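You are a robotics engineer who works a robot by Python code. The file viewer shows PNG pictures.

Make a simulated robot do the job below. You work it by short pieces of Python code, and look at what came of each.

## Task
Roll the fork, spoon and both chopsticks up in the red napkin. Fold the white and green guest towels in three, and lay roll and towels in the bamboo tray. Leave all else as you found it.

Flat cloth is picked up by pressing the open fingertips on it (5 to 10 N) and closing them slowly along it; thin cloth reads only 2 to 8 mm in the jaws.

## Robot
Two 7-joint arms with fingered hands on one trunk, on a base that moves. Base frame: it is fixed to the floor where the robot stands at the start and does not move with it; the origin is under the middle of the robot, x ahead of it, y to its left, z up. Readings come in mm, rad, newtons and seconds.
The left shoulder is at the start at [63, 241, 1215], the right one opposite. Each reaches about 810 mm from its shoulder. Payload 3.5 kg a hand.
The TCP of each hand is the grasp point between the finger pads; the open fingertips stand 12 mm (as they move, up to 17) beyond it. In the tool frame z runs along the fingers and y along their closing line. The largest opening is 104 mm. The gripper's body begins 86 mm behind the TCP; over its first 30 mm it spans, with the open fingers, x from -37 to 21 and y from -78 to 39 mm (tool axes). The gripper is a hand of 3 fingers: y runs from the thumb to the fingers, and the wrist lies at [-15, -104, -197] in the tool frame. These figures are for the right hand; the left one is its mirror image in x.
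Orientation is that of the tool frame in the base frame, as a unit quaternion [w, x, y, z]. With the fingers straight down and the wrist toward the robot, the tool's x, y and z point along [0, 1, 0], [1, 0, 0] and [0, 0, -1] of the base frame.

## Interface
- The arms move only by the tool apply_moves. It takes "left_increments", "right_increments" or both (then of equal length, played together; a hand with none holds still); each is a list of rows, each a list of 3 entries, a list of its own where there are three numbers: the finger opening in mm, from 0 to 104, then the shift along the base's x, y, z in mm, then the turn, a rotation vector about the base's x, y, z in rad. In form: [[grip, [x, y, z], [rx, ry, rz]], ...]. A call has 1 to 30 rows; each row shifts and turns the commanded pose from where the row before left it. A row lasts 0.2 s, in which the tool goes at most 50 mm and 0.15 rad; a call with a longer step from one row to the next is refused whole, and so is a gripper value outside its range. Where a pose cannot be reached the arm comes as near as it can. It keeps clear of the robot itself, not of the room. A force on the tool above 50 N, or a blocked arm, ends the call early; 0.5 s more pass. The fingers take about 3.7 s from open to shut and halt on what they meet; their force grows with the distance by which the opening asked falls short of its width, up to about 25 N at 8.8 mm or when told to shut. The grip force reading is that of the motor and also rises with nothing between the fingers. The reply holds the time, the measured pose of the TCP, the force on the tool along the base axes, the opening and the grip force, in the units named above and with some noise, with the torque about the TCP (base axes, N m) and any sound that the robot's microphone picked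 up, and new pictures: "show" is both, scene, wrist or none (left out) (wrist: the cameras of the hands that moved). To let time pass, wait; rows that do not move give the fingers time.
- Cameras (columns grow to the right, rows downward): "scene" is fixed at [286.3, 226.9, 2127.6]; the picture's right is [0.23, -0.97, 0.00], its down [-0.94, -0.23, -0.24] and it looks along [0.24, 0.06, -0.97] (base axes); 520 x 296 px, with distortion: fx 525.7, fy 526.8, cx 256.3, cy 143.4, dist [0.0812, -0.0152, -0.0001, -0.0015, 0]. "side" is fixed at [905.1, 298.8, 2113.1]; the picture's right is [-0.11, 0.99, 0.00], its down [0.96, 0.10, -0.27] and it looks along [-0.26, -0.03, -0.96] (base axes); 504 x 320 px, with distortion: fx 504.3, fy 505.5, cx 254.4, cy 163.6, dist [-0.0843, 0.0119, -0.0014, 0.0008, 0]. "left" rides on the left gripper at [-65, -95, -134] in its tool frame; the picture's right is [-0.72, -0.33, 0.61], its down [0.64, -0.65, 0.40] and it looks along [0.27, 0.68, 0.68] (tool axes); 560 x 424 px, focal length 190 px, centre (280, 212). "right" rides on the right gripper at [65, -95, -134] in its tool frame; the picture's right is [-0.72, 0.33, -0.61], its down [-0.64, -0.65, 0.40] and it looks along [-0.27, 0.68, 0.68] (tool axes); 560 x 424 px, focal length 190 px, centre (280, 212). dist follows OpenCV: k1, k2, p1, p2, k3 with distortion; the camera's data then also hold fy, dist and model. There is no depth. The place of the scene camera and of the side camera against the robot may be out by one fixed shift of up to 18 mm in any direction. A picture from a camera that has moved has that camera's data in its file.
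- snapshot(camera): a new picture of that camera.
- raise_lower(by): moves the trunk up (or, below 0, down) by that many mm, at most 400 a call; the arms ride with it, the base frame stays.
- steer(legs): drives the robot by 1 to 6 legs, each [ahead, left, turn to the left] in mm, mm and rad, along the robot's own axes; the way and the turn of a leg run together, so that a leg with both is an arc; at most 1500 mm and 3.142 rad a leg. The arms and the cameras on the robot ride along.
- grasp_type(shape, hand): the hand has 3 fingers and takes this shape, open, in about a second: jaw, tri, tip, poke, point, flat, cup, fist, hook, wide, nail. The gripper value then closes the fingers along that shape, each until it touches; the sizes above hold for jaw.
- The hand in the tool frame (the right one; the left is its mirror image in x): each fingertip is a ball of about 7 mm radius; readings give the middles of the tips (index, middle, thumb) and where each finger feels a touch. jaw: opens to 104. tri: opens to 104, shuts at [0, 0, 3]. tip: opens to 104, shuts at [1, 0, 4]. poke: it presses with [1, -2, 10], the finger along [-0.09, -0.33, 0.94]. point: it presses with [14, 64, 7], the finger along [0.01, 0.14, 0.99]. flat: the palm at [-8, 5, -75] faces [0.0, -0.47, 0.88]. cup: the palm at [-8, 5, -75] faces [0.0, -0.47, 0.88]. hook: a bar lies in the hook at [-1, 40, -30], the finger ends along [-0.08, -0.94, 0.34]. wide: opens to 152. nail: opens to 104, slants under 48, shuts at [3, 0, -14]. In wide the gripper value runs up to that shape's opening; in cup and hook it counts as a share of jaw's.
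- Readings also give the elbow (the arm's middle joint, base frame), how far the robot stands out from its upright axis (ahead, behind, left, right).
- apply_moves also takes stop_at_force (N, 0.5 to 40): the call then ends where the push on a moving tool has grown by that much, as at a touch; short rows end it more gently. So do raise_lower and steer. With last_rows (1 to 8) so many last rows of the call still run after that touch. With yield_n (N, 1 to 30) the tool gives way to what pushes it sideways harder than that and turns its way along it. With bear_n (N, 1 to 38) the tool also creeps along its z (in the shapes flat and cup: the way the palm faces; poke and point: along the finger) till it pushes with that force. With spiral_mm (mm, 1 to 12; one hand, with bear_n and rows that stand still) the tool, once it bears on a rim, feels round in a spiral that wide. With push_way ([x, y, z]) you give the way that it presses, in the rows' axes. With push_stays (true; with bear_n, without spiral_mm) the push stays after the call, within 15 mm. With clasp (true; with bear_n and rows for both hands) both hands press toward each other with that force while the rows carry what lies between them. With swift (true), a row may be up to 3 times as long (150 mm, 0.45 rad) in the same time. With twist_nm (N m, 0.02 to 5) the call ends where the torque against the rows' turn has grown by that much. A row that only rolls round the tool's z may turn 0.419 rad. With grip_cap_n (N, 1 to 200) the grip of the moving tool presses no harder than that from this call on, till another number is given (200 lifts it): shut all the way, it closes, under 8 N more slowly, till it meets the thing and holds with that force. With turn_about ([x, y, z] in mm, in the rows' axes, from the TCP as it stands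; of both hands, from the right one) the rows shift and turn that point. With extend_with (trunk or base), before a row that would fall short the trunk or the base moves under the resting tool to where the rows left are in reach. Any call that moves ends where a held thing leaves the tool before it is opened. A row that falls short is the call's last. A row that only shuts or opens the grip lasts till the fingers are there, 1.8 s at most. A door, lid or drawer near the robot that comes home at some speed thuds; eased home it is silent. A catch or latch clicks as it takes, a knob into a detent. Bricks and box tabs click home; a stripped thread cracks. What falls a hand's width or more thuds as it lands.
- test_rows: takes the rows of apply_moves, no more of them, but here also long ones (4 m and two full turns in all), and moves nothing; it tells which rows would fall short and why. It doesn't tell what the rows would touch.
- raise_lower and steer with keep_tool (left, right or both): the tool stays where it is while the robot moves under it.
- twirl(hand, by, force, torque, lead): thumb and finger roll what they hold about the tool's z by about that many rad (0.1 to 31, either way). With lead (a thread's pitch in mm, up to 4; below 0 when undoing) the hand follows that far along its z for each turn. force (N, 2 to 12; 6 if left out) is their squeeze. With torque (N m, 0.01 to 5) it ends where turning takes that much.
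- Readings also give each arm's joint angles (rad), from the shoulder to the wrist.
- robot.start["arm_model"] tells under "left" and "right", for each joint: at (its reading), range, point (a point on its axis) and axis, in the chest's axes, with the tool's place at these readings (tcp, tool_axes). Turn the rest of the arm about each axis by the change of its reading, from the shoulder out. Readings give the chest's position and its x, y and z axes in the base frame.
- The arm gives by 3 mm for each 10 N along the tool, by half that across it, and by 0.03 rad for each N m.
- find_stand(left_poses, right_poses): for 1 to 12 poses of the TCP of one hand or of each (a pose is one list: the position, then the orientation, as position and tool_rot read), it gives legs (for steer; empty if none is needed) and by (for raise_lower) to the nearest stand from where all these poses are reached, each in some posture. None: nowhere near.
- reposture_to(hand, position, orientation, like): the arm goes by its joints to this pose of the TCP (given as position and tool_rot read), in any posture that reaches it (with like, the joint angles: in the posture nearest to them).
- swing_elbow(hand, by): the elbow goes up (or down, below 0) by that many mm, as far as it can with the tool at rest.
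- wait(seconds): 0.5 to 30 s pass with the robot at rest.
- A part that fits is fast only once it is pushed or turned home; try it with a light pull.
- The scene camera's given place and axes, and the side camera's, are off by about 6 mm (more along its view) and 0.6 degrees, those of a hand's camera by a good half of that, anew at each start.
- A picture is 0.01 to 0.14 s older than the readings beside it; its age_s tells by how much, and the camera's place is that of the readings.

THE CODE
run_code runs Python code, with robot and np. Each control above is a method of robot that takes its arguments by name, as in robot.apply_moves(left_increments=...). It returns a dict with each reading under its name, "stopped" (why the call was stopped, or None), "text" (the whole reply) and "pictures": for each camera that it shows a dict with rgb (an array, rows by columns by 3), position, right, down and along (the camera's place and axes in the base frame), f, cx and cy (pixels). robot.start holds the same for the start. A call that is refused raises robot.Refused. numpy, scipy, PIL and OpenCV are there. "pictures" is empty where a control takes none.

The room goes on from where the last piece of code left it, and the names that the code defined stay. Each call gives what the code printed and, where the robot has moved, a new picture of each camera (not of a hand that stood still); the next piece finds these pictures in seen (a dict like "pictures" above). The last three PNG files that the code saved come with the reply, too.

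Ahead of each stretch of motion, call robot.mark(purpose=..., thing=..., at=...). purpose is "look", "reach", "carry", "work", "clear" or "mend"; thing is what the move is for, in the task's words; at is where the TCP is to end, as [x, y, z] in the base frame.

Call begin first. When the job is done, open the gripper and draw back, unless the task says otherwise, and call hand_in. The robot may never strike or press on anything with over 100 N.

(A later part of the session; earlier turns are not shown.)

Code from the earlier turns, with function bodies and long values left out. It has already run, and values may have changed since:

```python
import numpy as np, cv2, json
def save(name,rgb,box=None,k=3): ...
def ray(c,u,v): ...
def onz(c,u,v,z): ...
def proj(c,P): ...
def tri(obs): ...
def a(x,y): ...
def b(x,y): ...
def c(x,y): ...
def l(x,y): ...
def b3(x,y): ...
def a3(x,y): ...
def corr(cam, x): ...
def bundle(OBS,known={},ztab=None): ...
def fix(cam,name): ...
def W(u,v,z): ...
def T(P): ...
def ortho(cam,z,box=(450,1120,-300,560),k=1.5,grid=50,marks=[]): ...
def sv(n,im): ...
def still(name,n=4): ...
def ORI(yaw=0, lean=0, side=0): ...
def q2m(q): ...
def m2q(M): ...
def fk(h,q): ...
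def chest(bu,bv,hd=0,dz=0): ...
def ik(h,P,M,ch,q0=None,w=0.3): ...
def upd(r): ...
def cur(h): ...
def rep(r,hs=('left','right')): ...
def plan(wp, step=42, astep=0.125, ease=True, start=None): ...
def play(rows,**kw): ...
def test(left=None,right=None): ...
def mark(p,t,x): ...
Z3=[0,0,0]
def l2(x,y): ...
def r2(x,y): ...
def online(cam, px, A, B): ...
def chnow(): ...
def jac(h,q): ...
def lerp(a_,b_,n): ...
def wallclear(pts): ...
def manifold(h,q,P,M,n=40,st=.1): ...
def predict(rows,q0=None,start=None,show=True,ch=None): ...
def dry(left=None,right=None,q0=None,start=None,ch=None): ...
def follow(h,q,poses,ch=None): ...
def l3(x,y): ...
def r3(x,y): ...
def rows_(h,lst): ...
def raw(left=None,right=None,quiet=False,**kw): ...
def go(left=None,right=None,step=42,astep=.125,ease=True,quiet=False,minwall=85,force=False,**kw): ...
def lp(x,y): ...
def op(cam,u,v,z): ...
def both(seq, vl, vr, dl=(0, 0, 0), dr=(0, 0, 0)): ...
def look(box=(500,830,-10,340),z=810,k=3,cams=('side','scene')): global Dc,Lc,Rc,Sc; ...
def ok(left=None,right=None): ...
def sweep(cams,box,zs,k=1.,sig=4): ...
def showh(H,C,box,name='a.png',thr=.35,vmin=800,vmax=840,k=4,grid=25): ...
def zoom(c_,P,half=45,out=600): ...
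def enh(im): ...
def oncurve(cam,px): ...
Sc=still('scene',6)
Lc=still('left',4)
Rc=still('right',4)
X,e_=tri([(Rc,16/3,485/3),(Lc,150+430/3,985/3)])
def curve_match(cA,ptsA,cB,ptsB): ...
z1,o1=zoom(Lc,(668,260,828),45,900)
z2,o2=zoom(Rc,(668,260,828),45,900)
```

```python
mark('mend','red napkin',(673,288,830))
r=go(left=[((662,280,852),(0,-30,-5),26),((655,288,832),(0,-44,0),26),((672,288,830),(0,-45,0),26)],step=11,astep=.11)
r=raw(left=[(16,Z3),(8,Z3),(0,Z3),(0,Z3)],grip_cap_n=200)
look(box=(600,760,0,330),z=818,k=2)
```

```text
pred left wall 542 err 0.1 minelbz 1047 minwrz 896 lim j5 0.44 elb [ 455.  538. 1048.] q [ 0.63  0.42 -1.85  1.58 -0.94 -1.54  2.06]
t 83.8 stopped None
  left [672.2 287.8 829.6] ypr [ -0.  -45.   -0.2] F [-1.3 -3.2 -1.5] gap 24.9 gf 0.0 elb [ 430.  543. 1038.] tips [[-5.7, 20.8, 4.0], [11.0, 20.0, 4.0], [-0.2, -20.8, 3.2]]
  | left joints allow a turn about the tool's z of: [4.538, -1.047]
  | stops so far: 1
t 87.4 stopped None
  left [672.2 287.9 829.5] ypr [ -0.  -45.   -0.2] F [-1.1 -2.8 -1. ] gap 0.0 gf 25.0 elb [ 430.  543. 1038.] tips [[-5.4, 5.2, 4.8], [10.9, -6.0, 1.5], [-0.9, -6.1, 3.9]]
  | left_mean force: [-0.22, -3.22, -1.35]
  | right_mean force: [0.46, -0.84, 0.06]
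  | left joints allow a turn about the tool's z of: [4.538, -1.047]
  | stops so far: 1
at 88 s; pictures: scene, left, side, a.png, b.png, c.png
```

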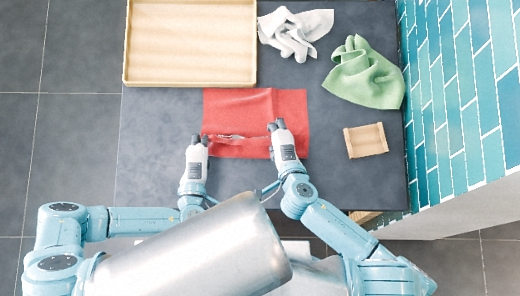

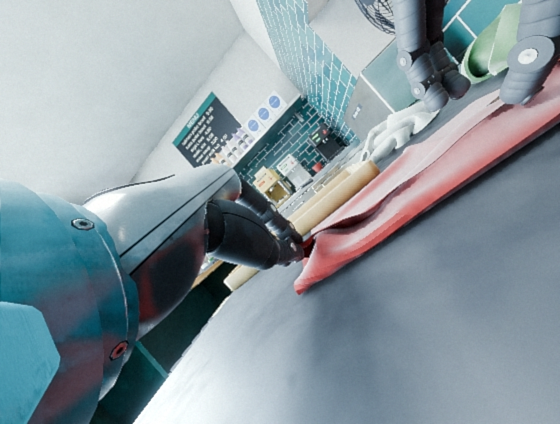

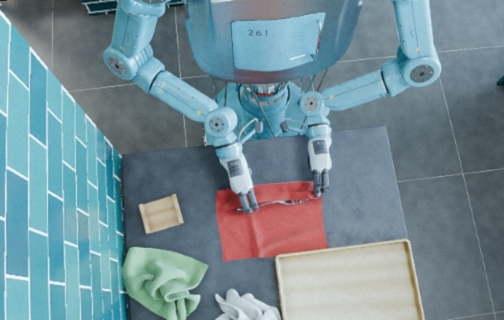

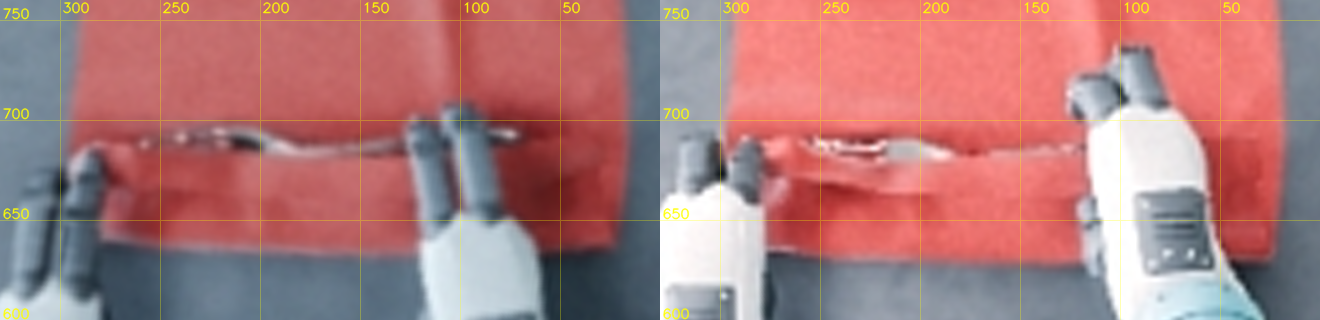

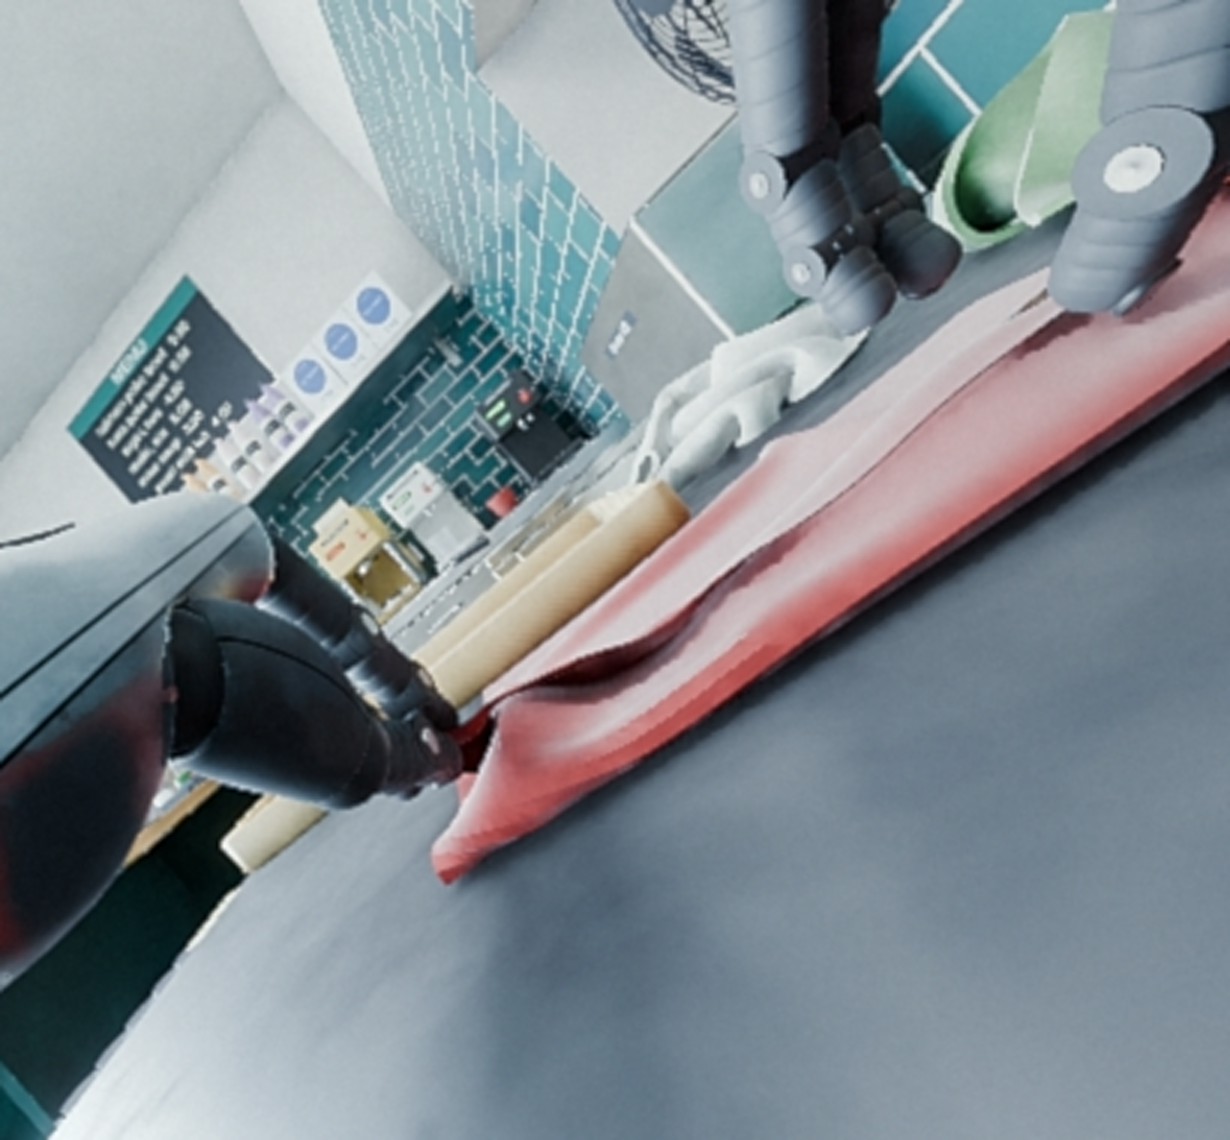

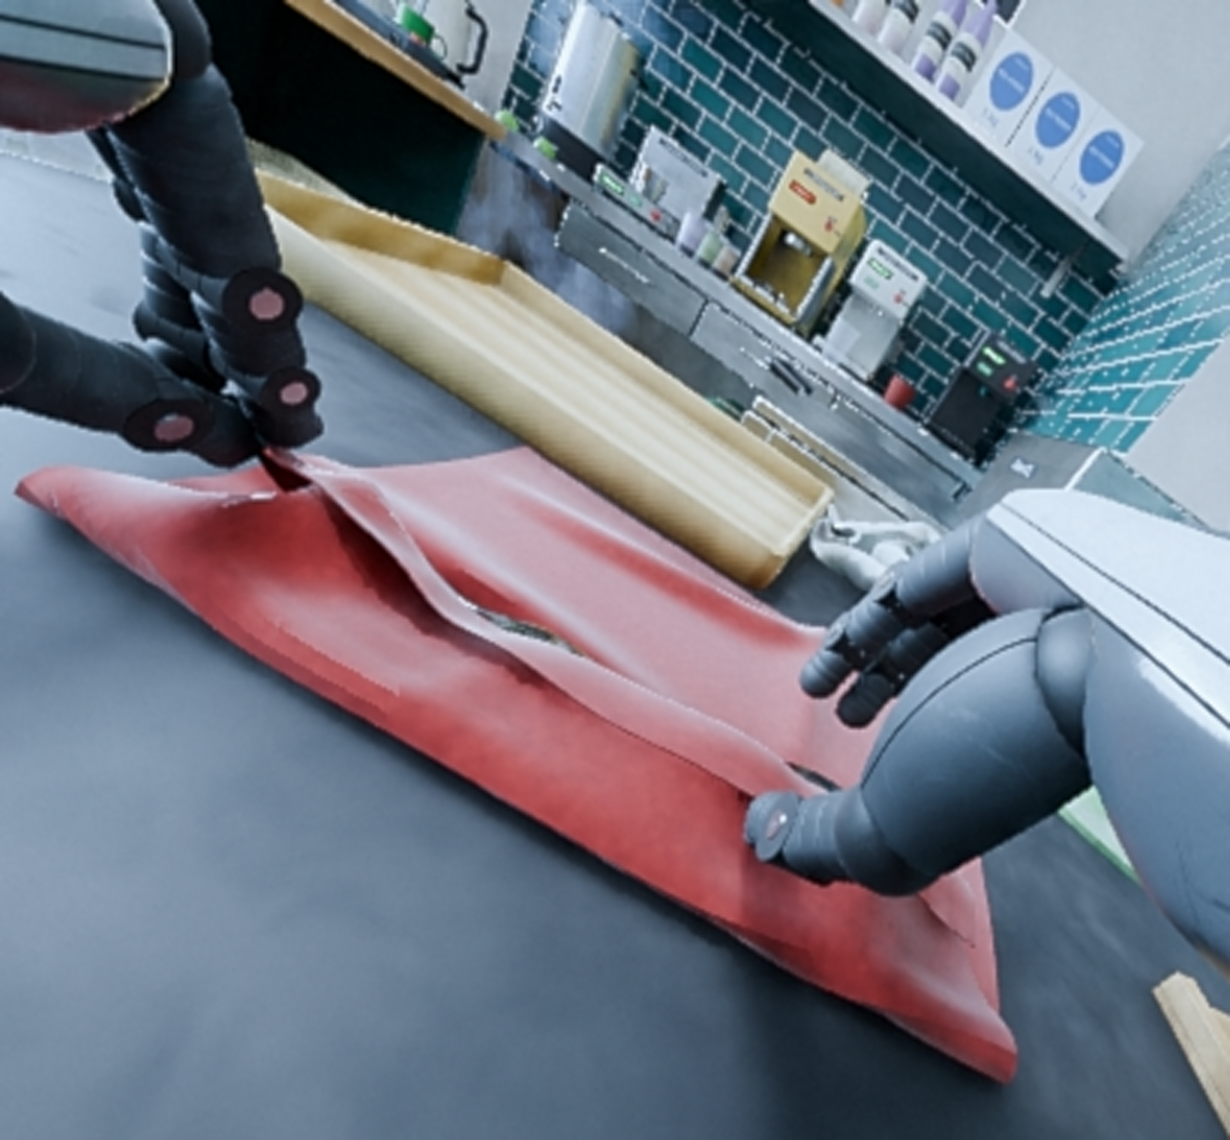

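```python
mark('mend','red napkin',(690,286,864))
r=go(left=[((678,287,848),(0,-33,0),0),((690,286,864),(0,-18,0),0)],step=9,astep=.09)
look(box=(600,760,0,330),z=818,k=2)
```

```text
pred left wall 539 err 0.0 minelbz 1042 minwrz 910 lim j5 0.57 elb [ 470.  569. 1074.] q [ 0.69  0.53 -1.51  1.92 -0.31 -1.38  1.58]
t 89.2 stopped None
  left [689.4 286.2 864.1] ypr [  0.1 -18.    0.2] F [-0.5 -0.6 -0.3] gap 0.0 gf 25.1 elb [ 474.  569. 1075.] tips [[-6.9, 5.0, 5.7], [10.0, -7.2, 1.3], [1.0, -2.7, 2.0]]
  | left joints allow a turn about the tool's z of: [1.745, -1.571]
  | stops so far: 1
at 89 s; pictures: scene, left, side, a.png, b.png, c.png
```

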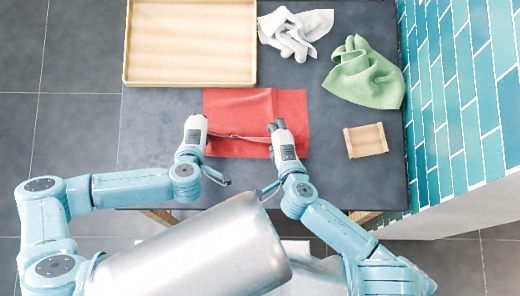

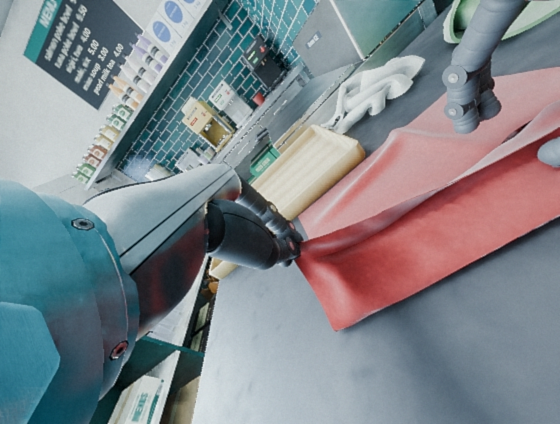

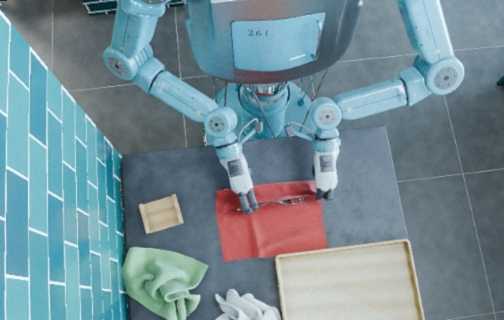

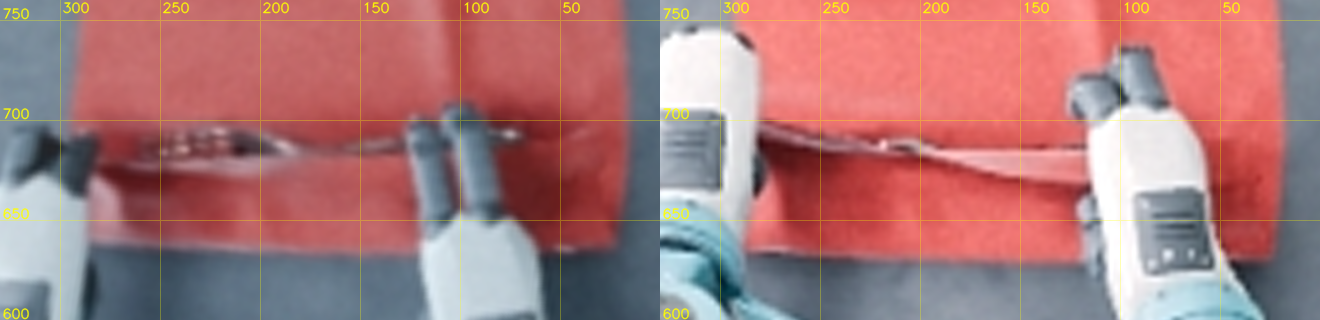

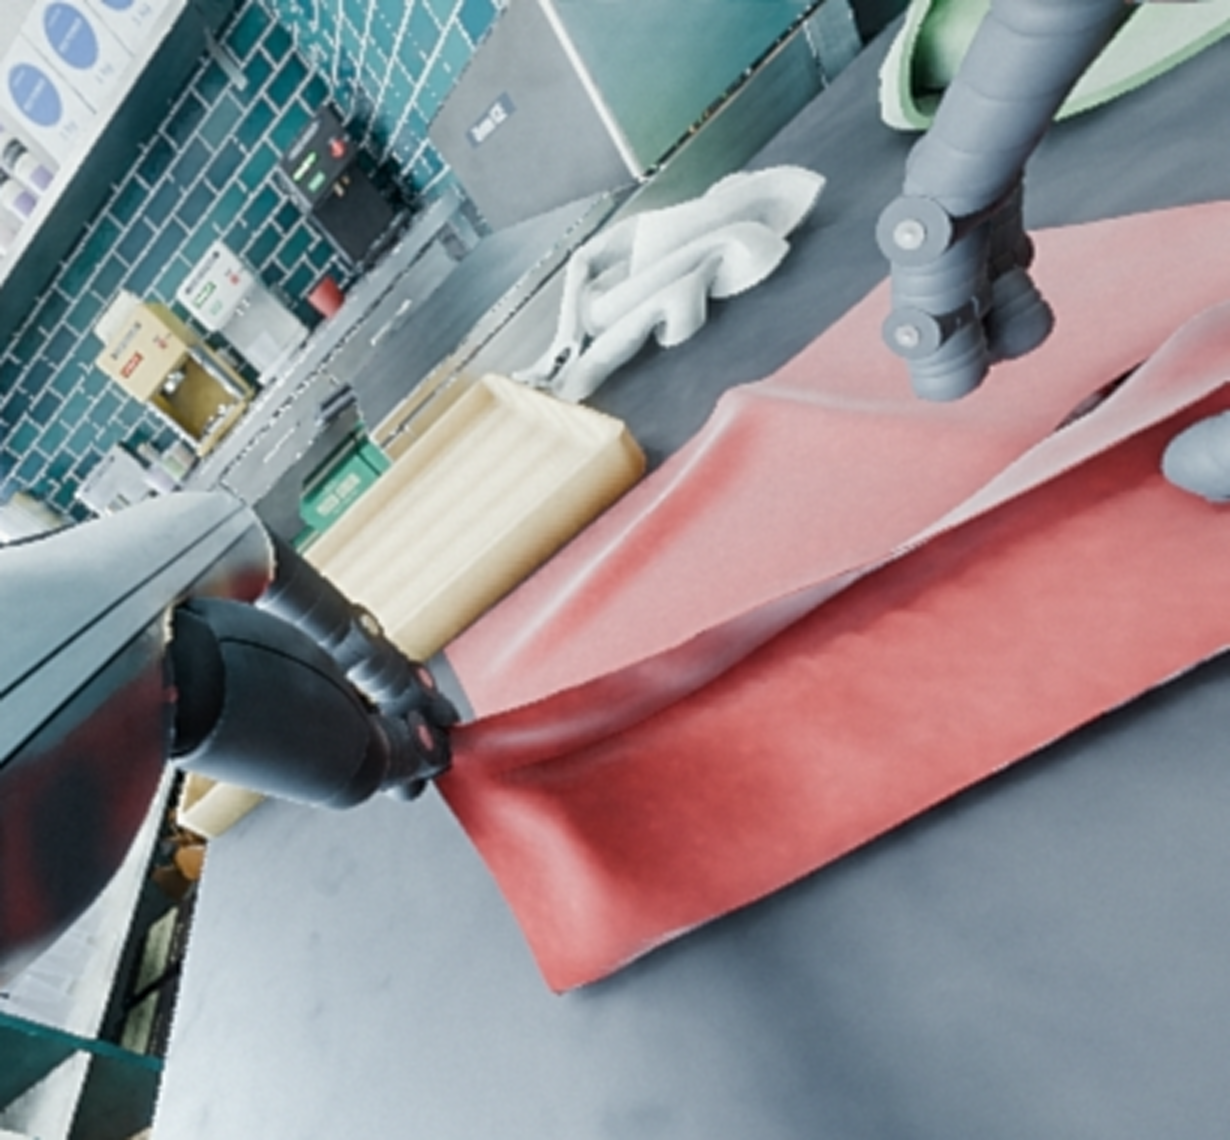

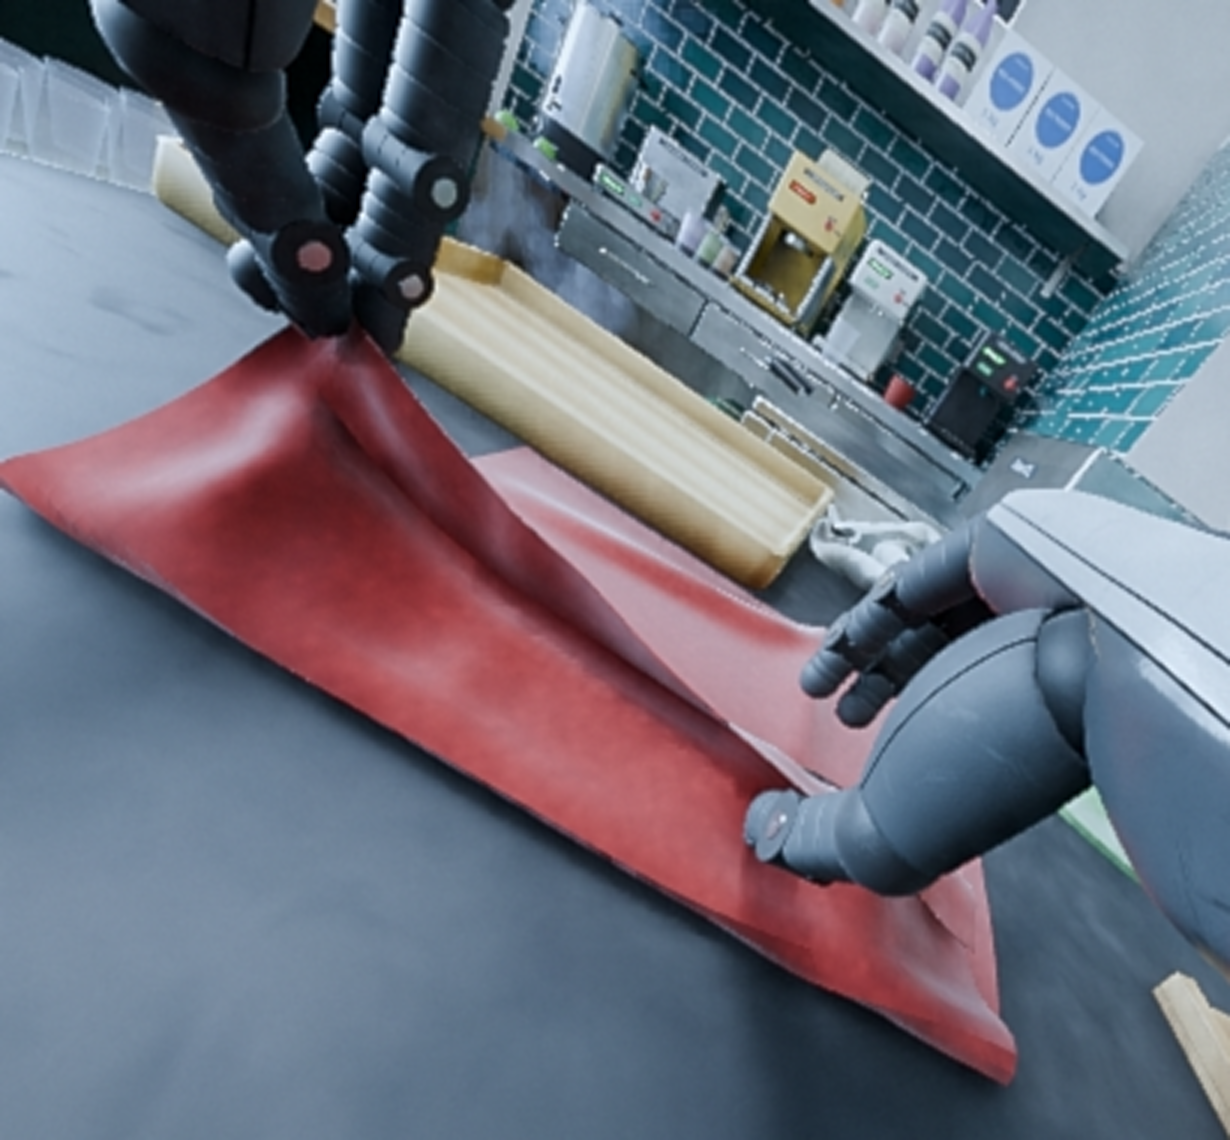

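```python
mark('mend','red napkin',(712,284,858))
r=go(left=[((712,284,858),(0,-2,0),0)],step=8,astep=.08)
look(box=(600,760,0,330),z=828,k=2)
```

```text
pred left wall 537 err 0.2 minelbz 1078 minwrz 1025 lim j3 0.60 elb [ 504.  558. 1095.] q [ 0.82  0.49 -1.42  1.8   0.15 -1.33  1.4 ]
t 90.6 stopped None
  left [712.7 283.8 857.9] ypr [ 0.1 -2.   0.3] F [-1.1 -0.5  0. ] gap 0.0 gf 24.7 elb [ 505.  557. 1095.] tips [[-6.4, 4.1, 4.7], [10.0, -7.2, 1.3], [0.8, -1.9, 2.6]]
  | left joints allow a turn about the tool's z of: [1.047, -2.269]
  | stops so far: 1
at 91 s; pictures: scene, left, side, a.png, b.png, c.png
```

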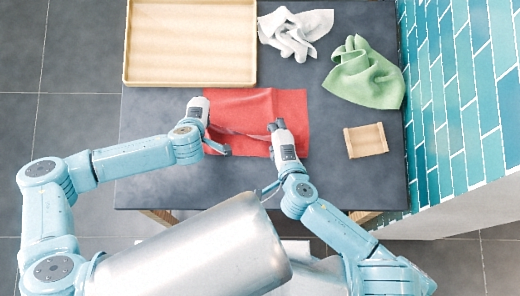

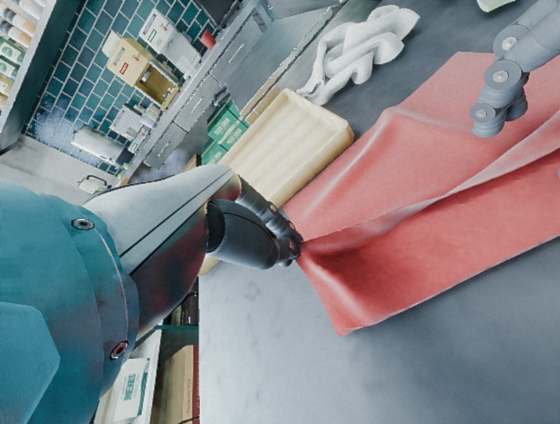

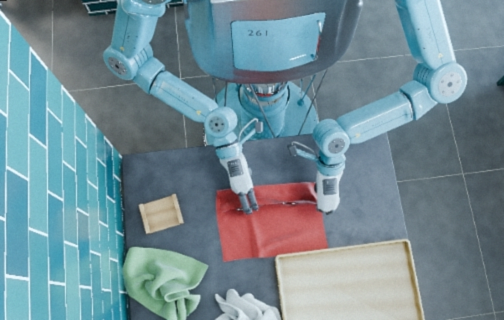

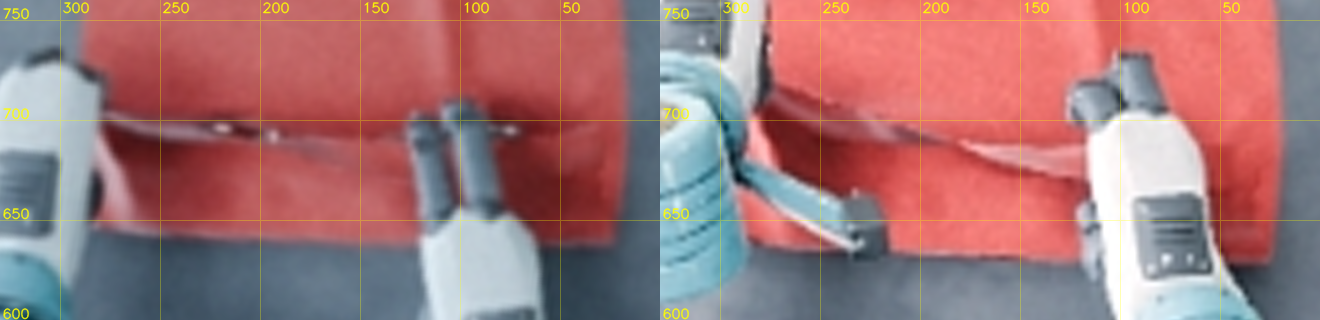

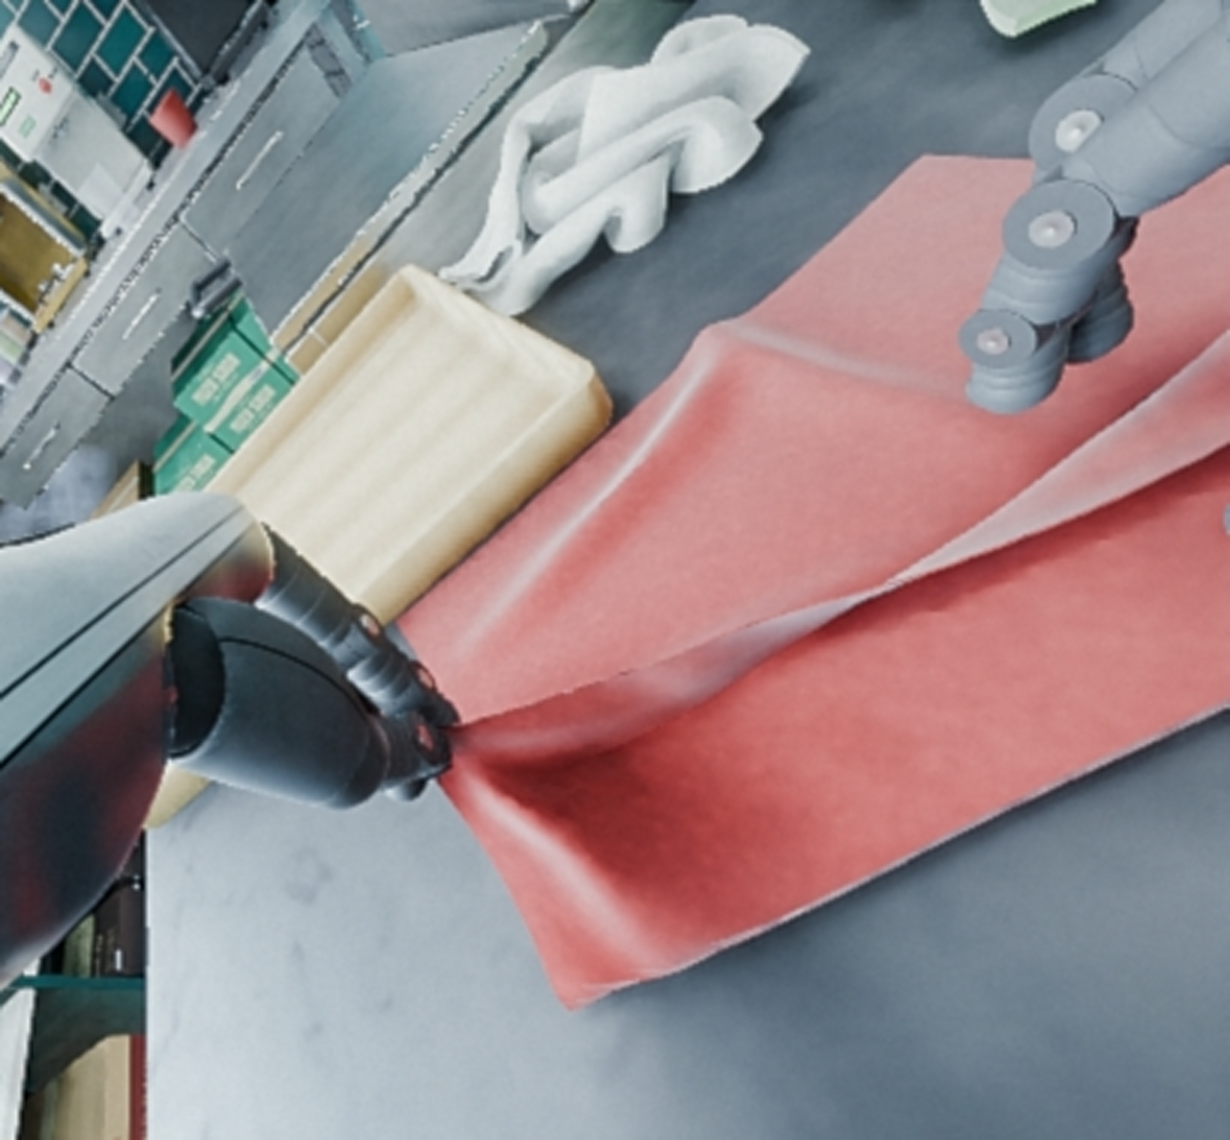

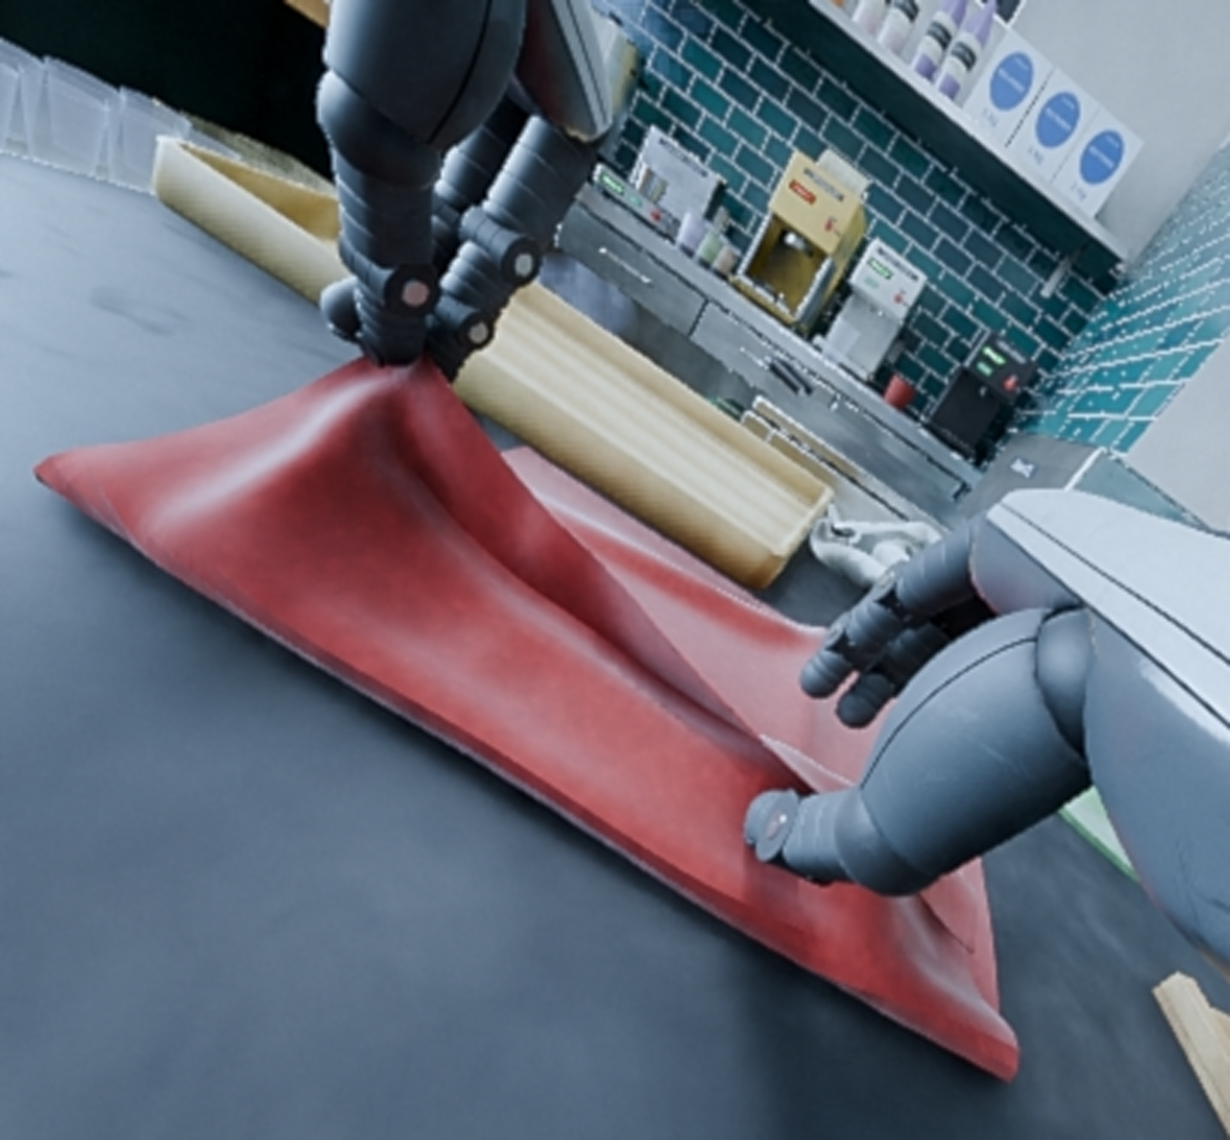

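```python
curve_match(Rc,[(x/3,y/3) for x,y in[(560,517),(660,632),(720,697),(765,740),(800,773),(828,795)]],Lc,[(150+x/3,y/3) for x,y in[(460,722),(600,683),(760,625),(890,587),(1000,545),(1100,500),(1230,445)]])
```

```text
[187. 172.] [691.6  210.99 845.29] [0.2, 0.2]
[220. 211.] [677.1  166.55 838.96] [0.0, 0.0]
[240. 232.] [672.13 141.76 834.38] [0.1, 0.1]
[255. 247.] [669.08 124.11 832.05] [0.1, 0.1]
[267. 258.] [666.62 110.58 830.26] [0.1, 0.1]
[276. 265.] [670.3  101.36 823.46] [3.8, 3.8]
at 91 s; pictures: none, as the robot has not moved
```

```python
mark('mend','red napkin',(672,105,833))
r=go(right=[((683.5,106,840.3),(0,-35,8),36)],step=5,astep=.06,quiet=True)
r=raw(right=[(29,(-2.3,0,-1.4)),(22,(-2.3,0,-1.4)),(15,(-2.3,0,-1.4)),(8,(-2.3,0,-1.4)),(2,(-2.3,0,-1.2)),(0,Z3),(0,Z3)],grip_cap_n=200)
look(box=(600,760,0,330),z=828,k=2)
```

```text
t 94.9 stopped None
  right [671.9 106.6 833.9] ypr [  0.1 -35.5   8. ] F [0.8 0.  0.5] gap 0.0 gf 25.8 elb [ 293. -134. 1008.] tips [[6.0, 1.6, 4.2], [-10.6, -3.5, 2.1], [0.0, -5.5, 3.0]]
  | left_mean force: [-0.64, -1.2, 0.02]
  | right_mean force: [0.65, 0.13, 1.13]
  | right joints allow a turn about the tool's z of: [0.873, -2.269]
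  | stops so far: 1
at 96 s; pictures: scene, right, side, a.png, b.png, c.png
```

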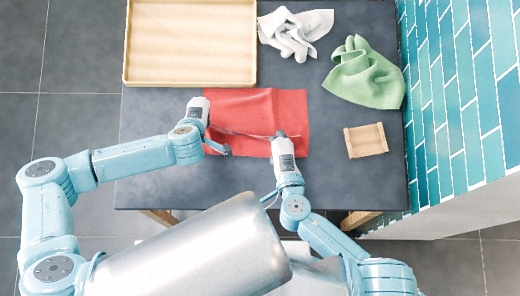

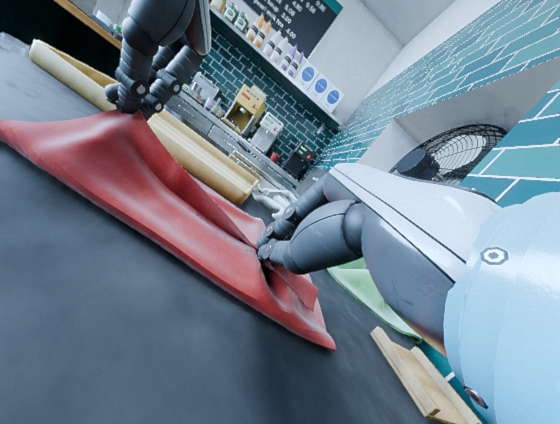

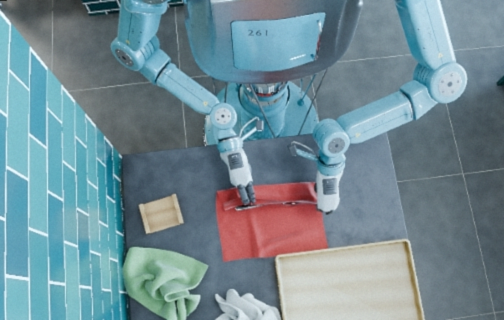

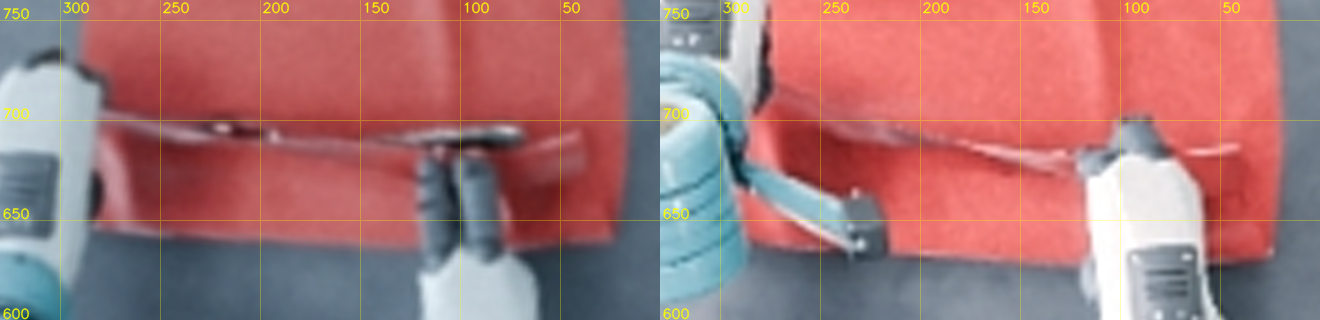

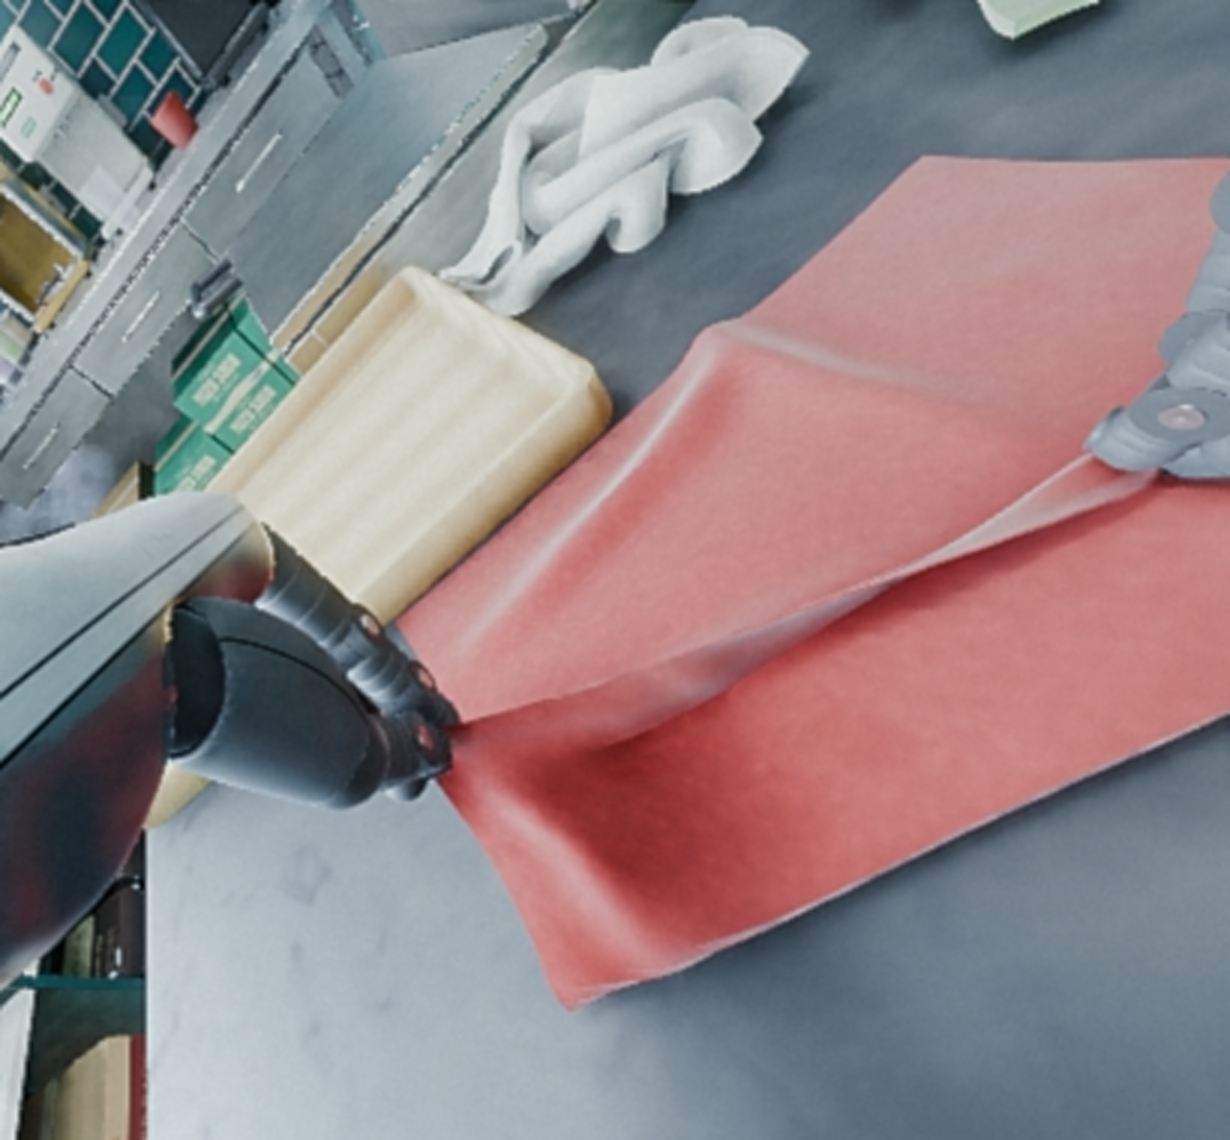

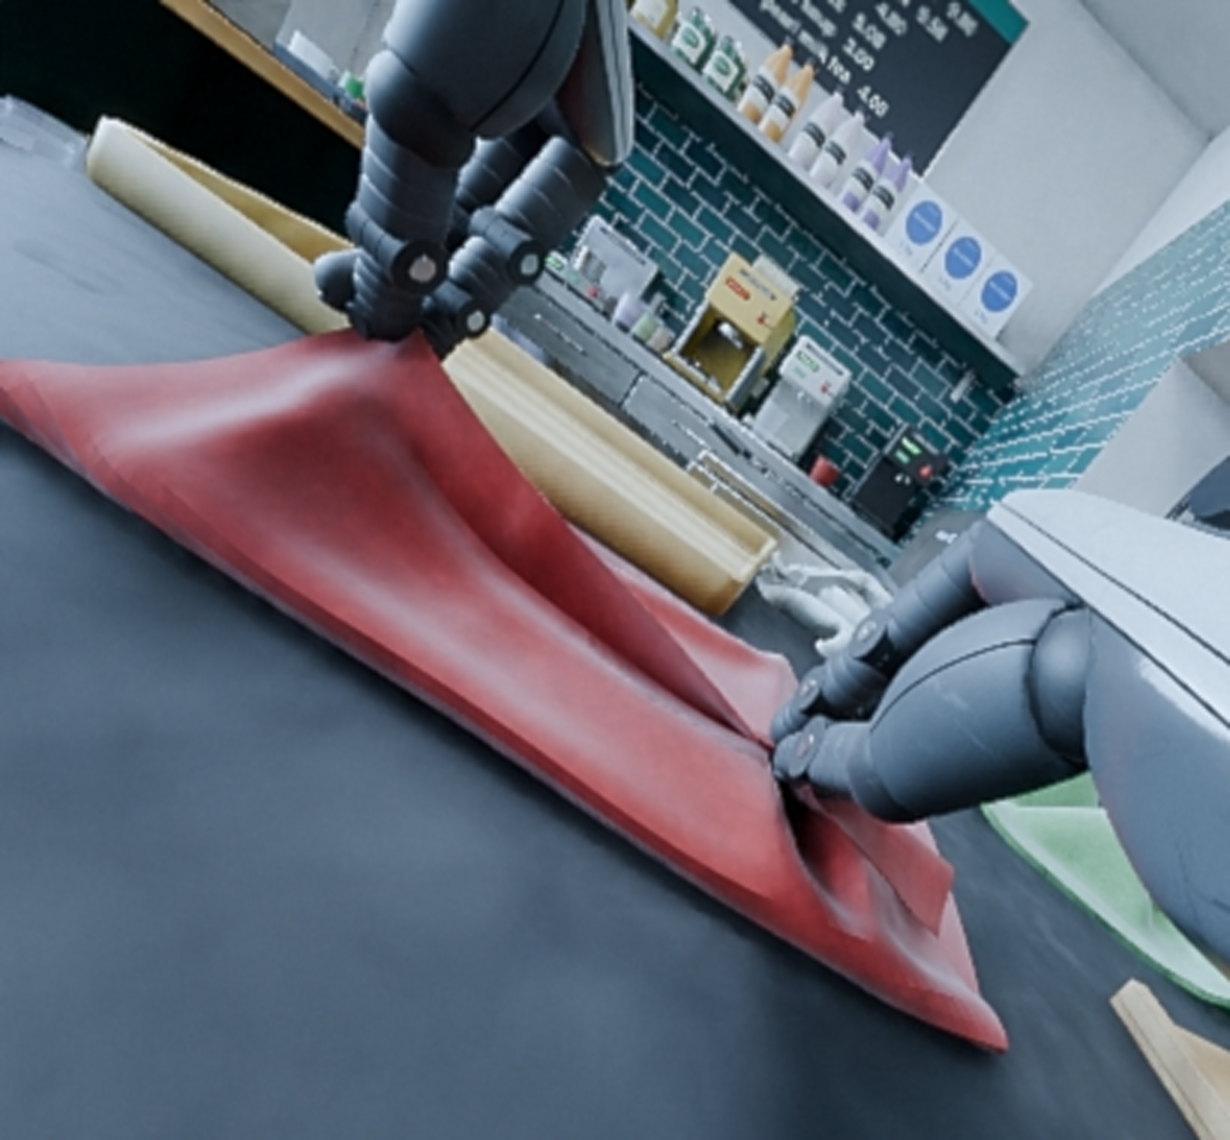

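```python
mark('mend','red napkin',(708,104,856))
r=go(right=[((685,105.5,850),(0,-20,6),0),((706,104,857),(0,0,4),0)],step=8,astep=.09)
look(box=(600,760,0,330),z=828,k=2)
```

```text
pred right wall 140 err 0.3 minelbz 1008 minwrz 943 lim j3 0.60 elb [ 408. -125. 1023.] q [ 0.35  0.35 -0.79  1.84  0.01 -1.29  0.89]
t 98.3 stopped None
  right [706.4 103.9 857.1] ypr [0.1 0.2 3.9] F [-0.7  0.3 -0.1] gap 0.0 gf 24.9 elb [ 409. -125. 1023.] tips [[6.9, 3.0, 4.6], [-9.9, -5.1, 0.5], [1.7, -3.6, 2.3]]
  | right joints allow a turn about the tool's z of: [1.222, -3.665]
  | stops so far: 1
at 98 s; pictures: scene, right, side, a.png, b.png, c.png
```

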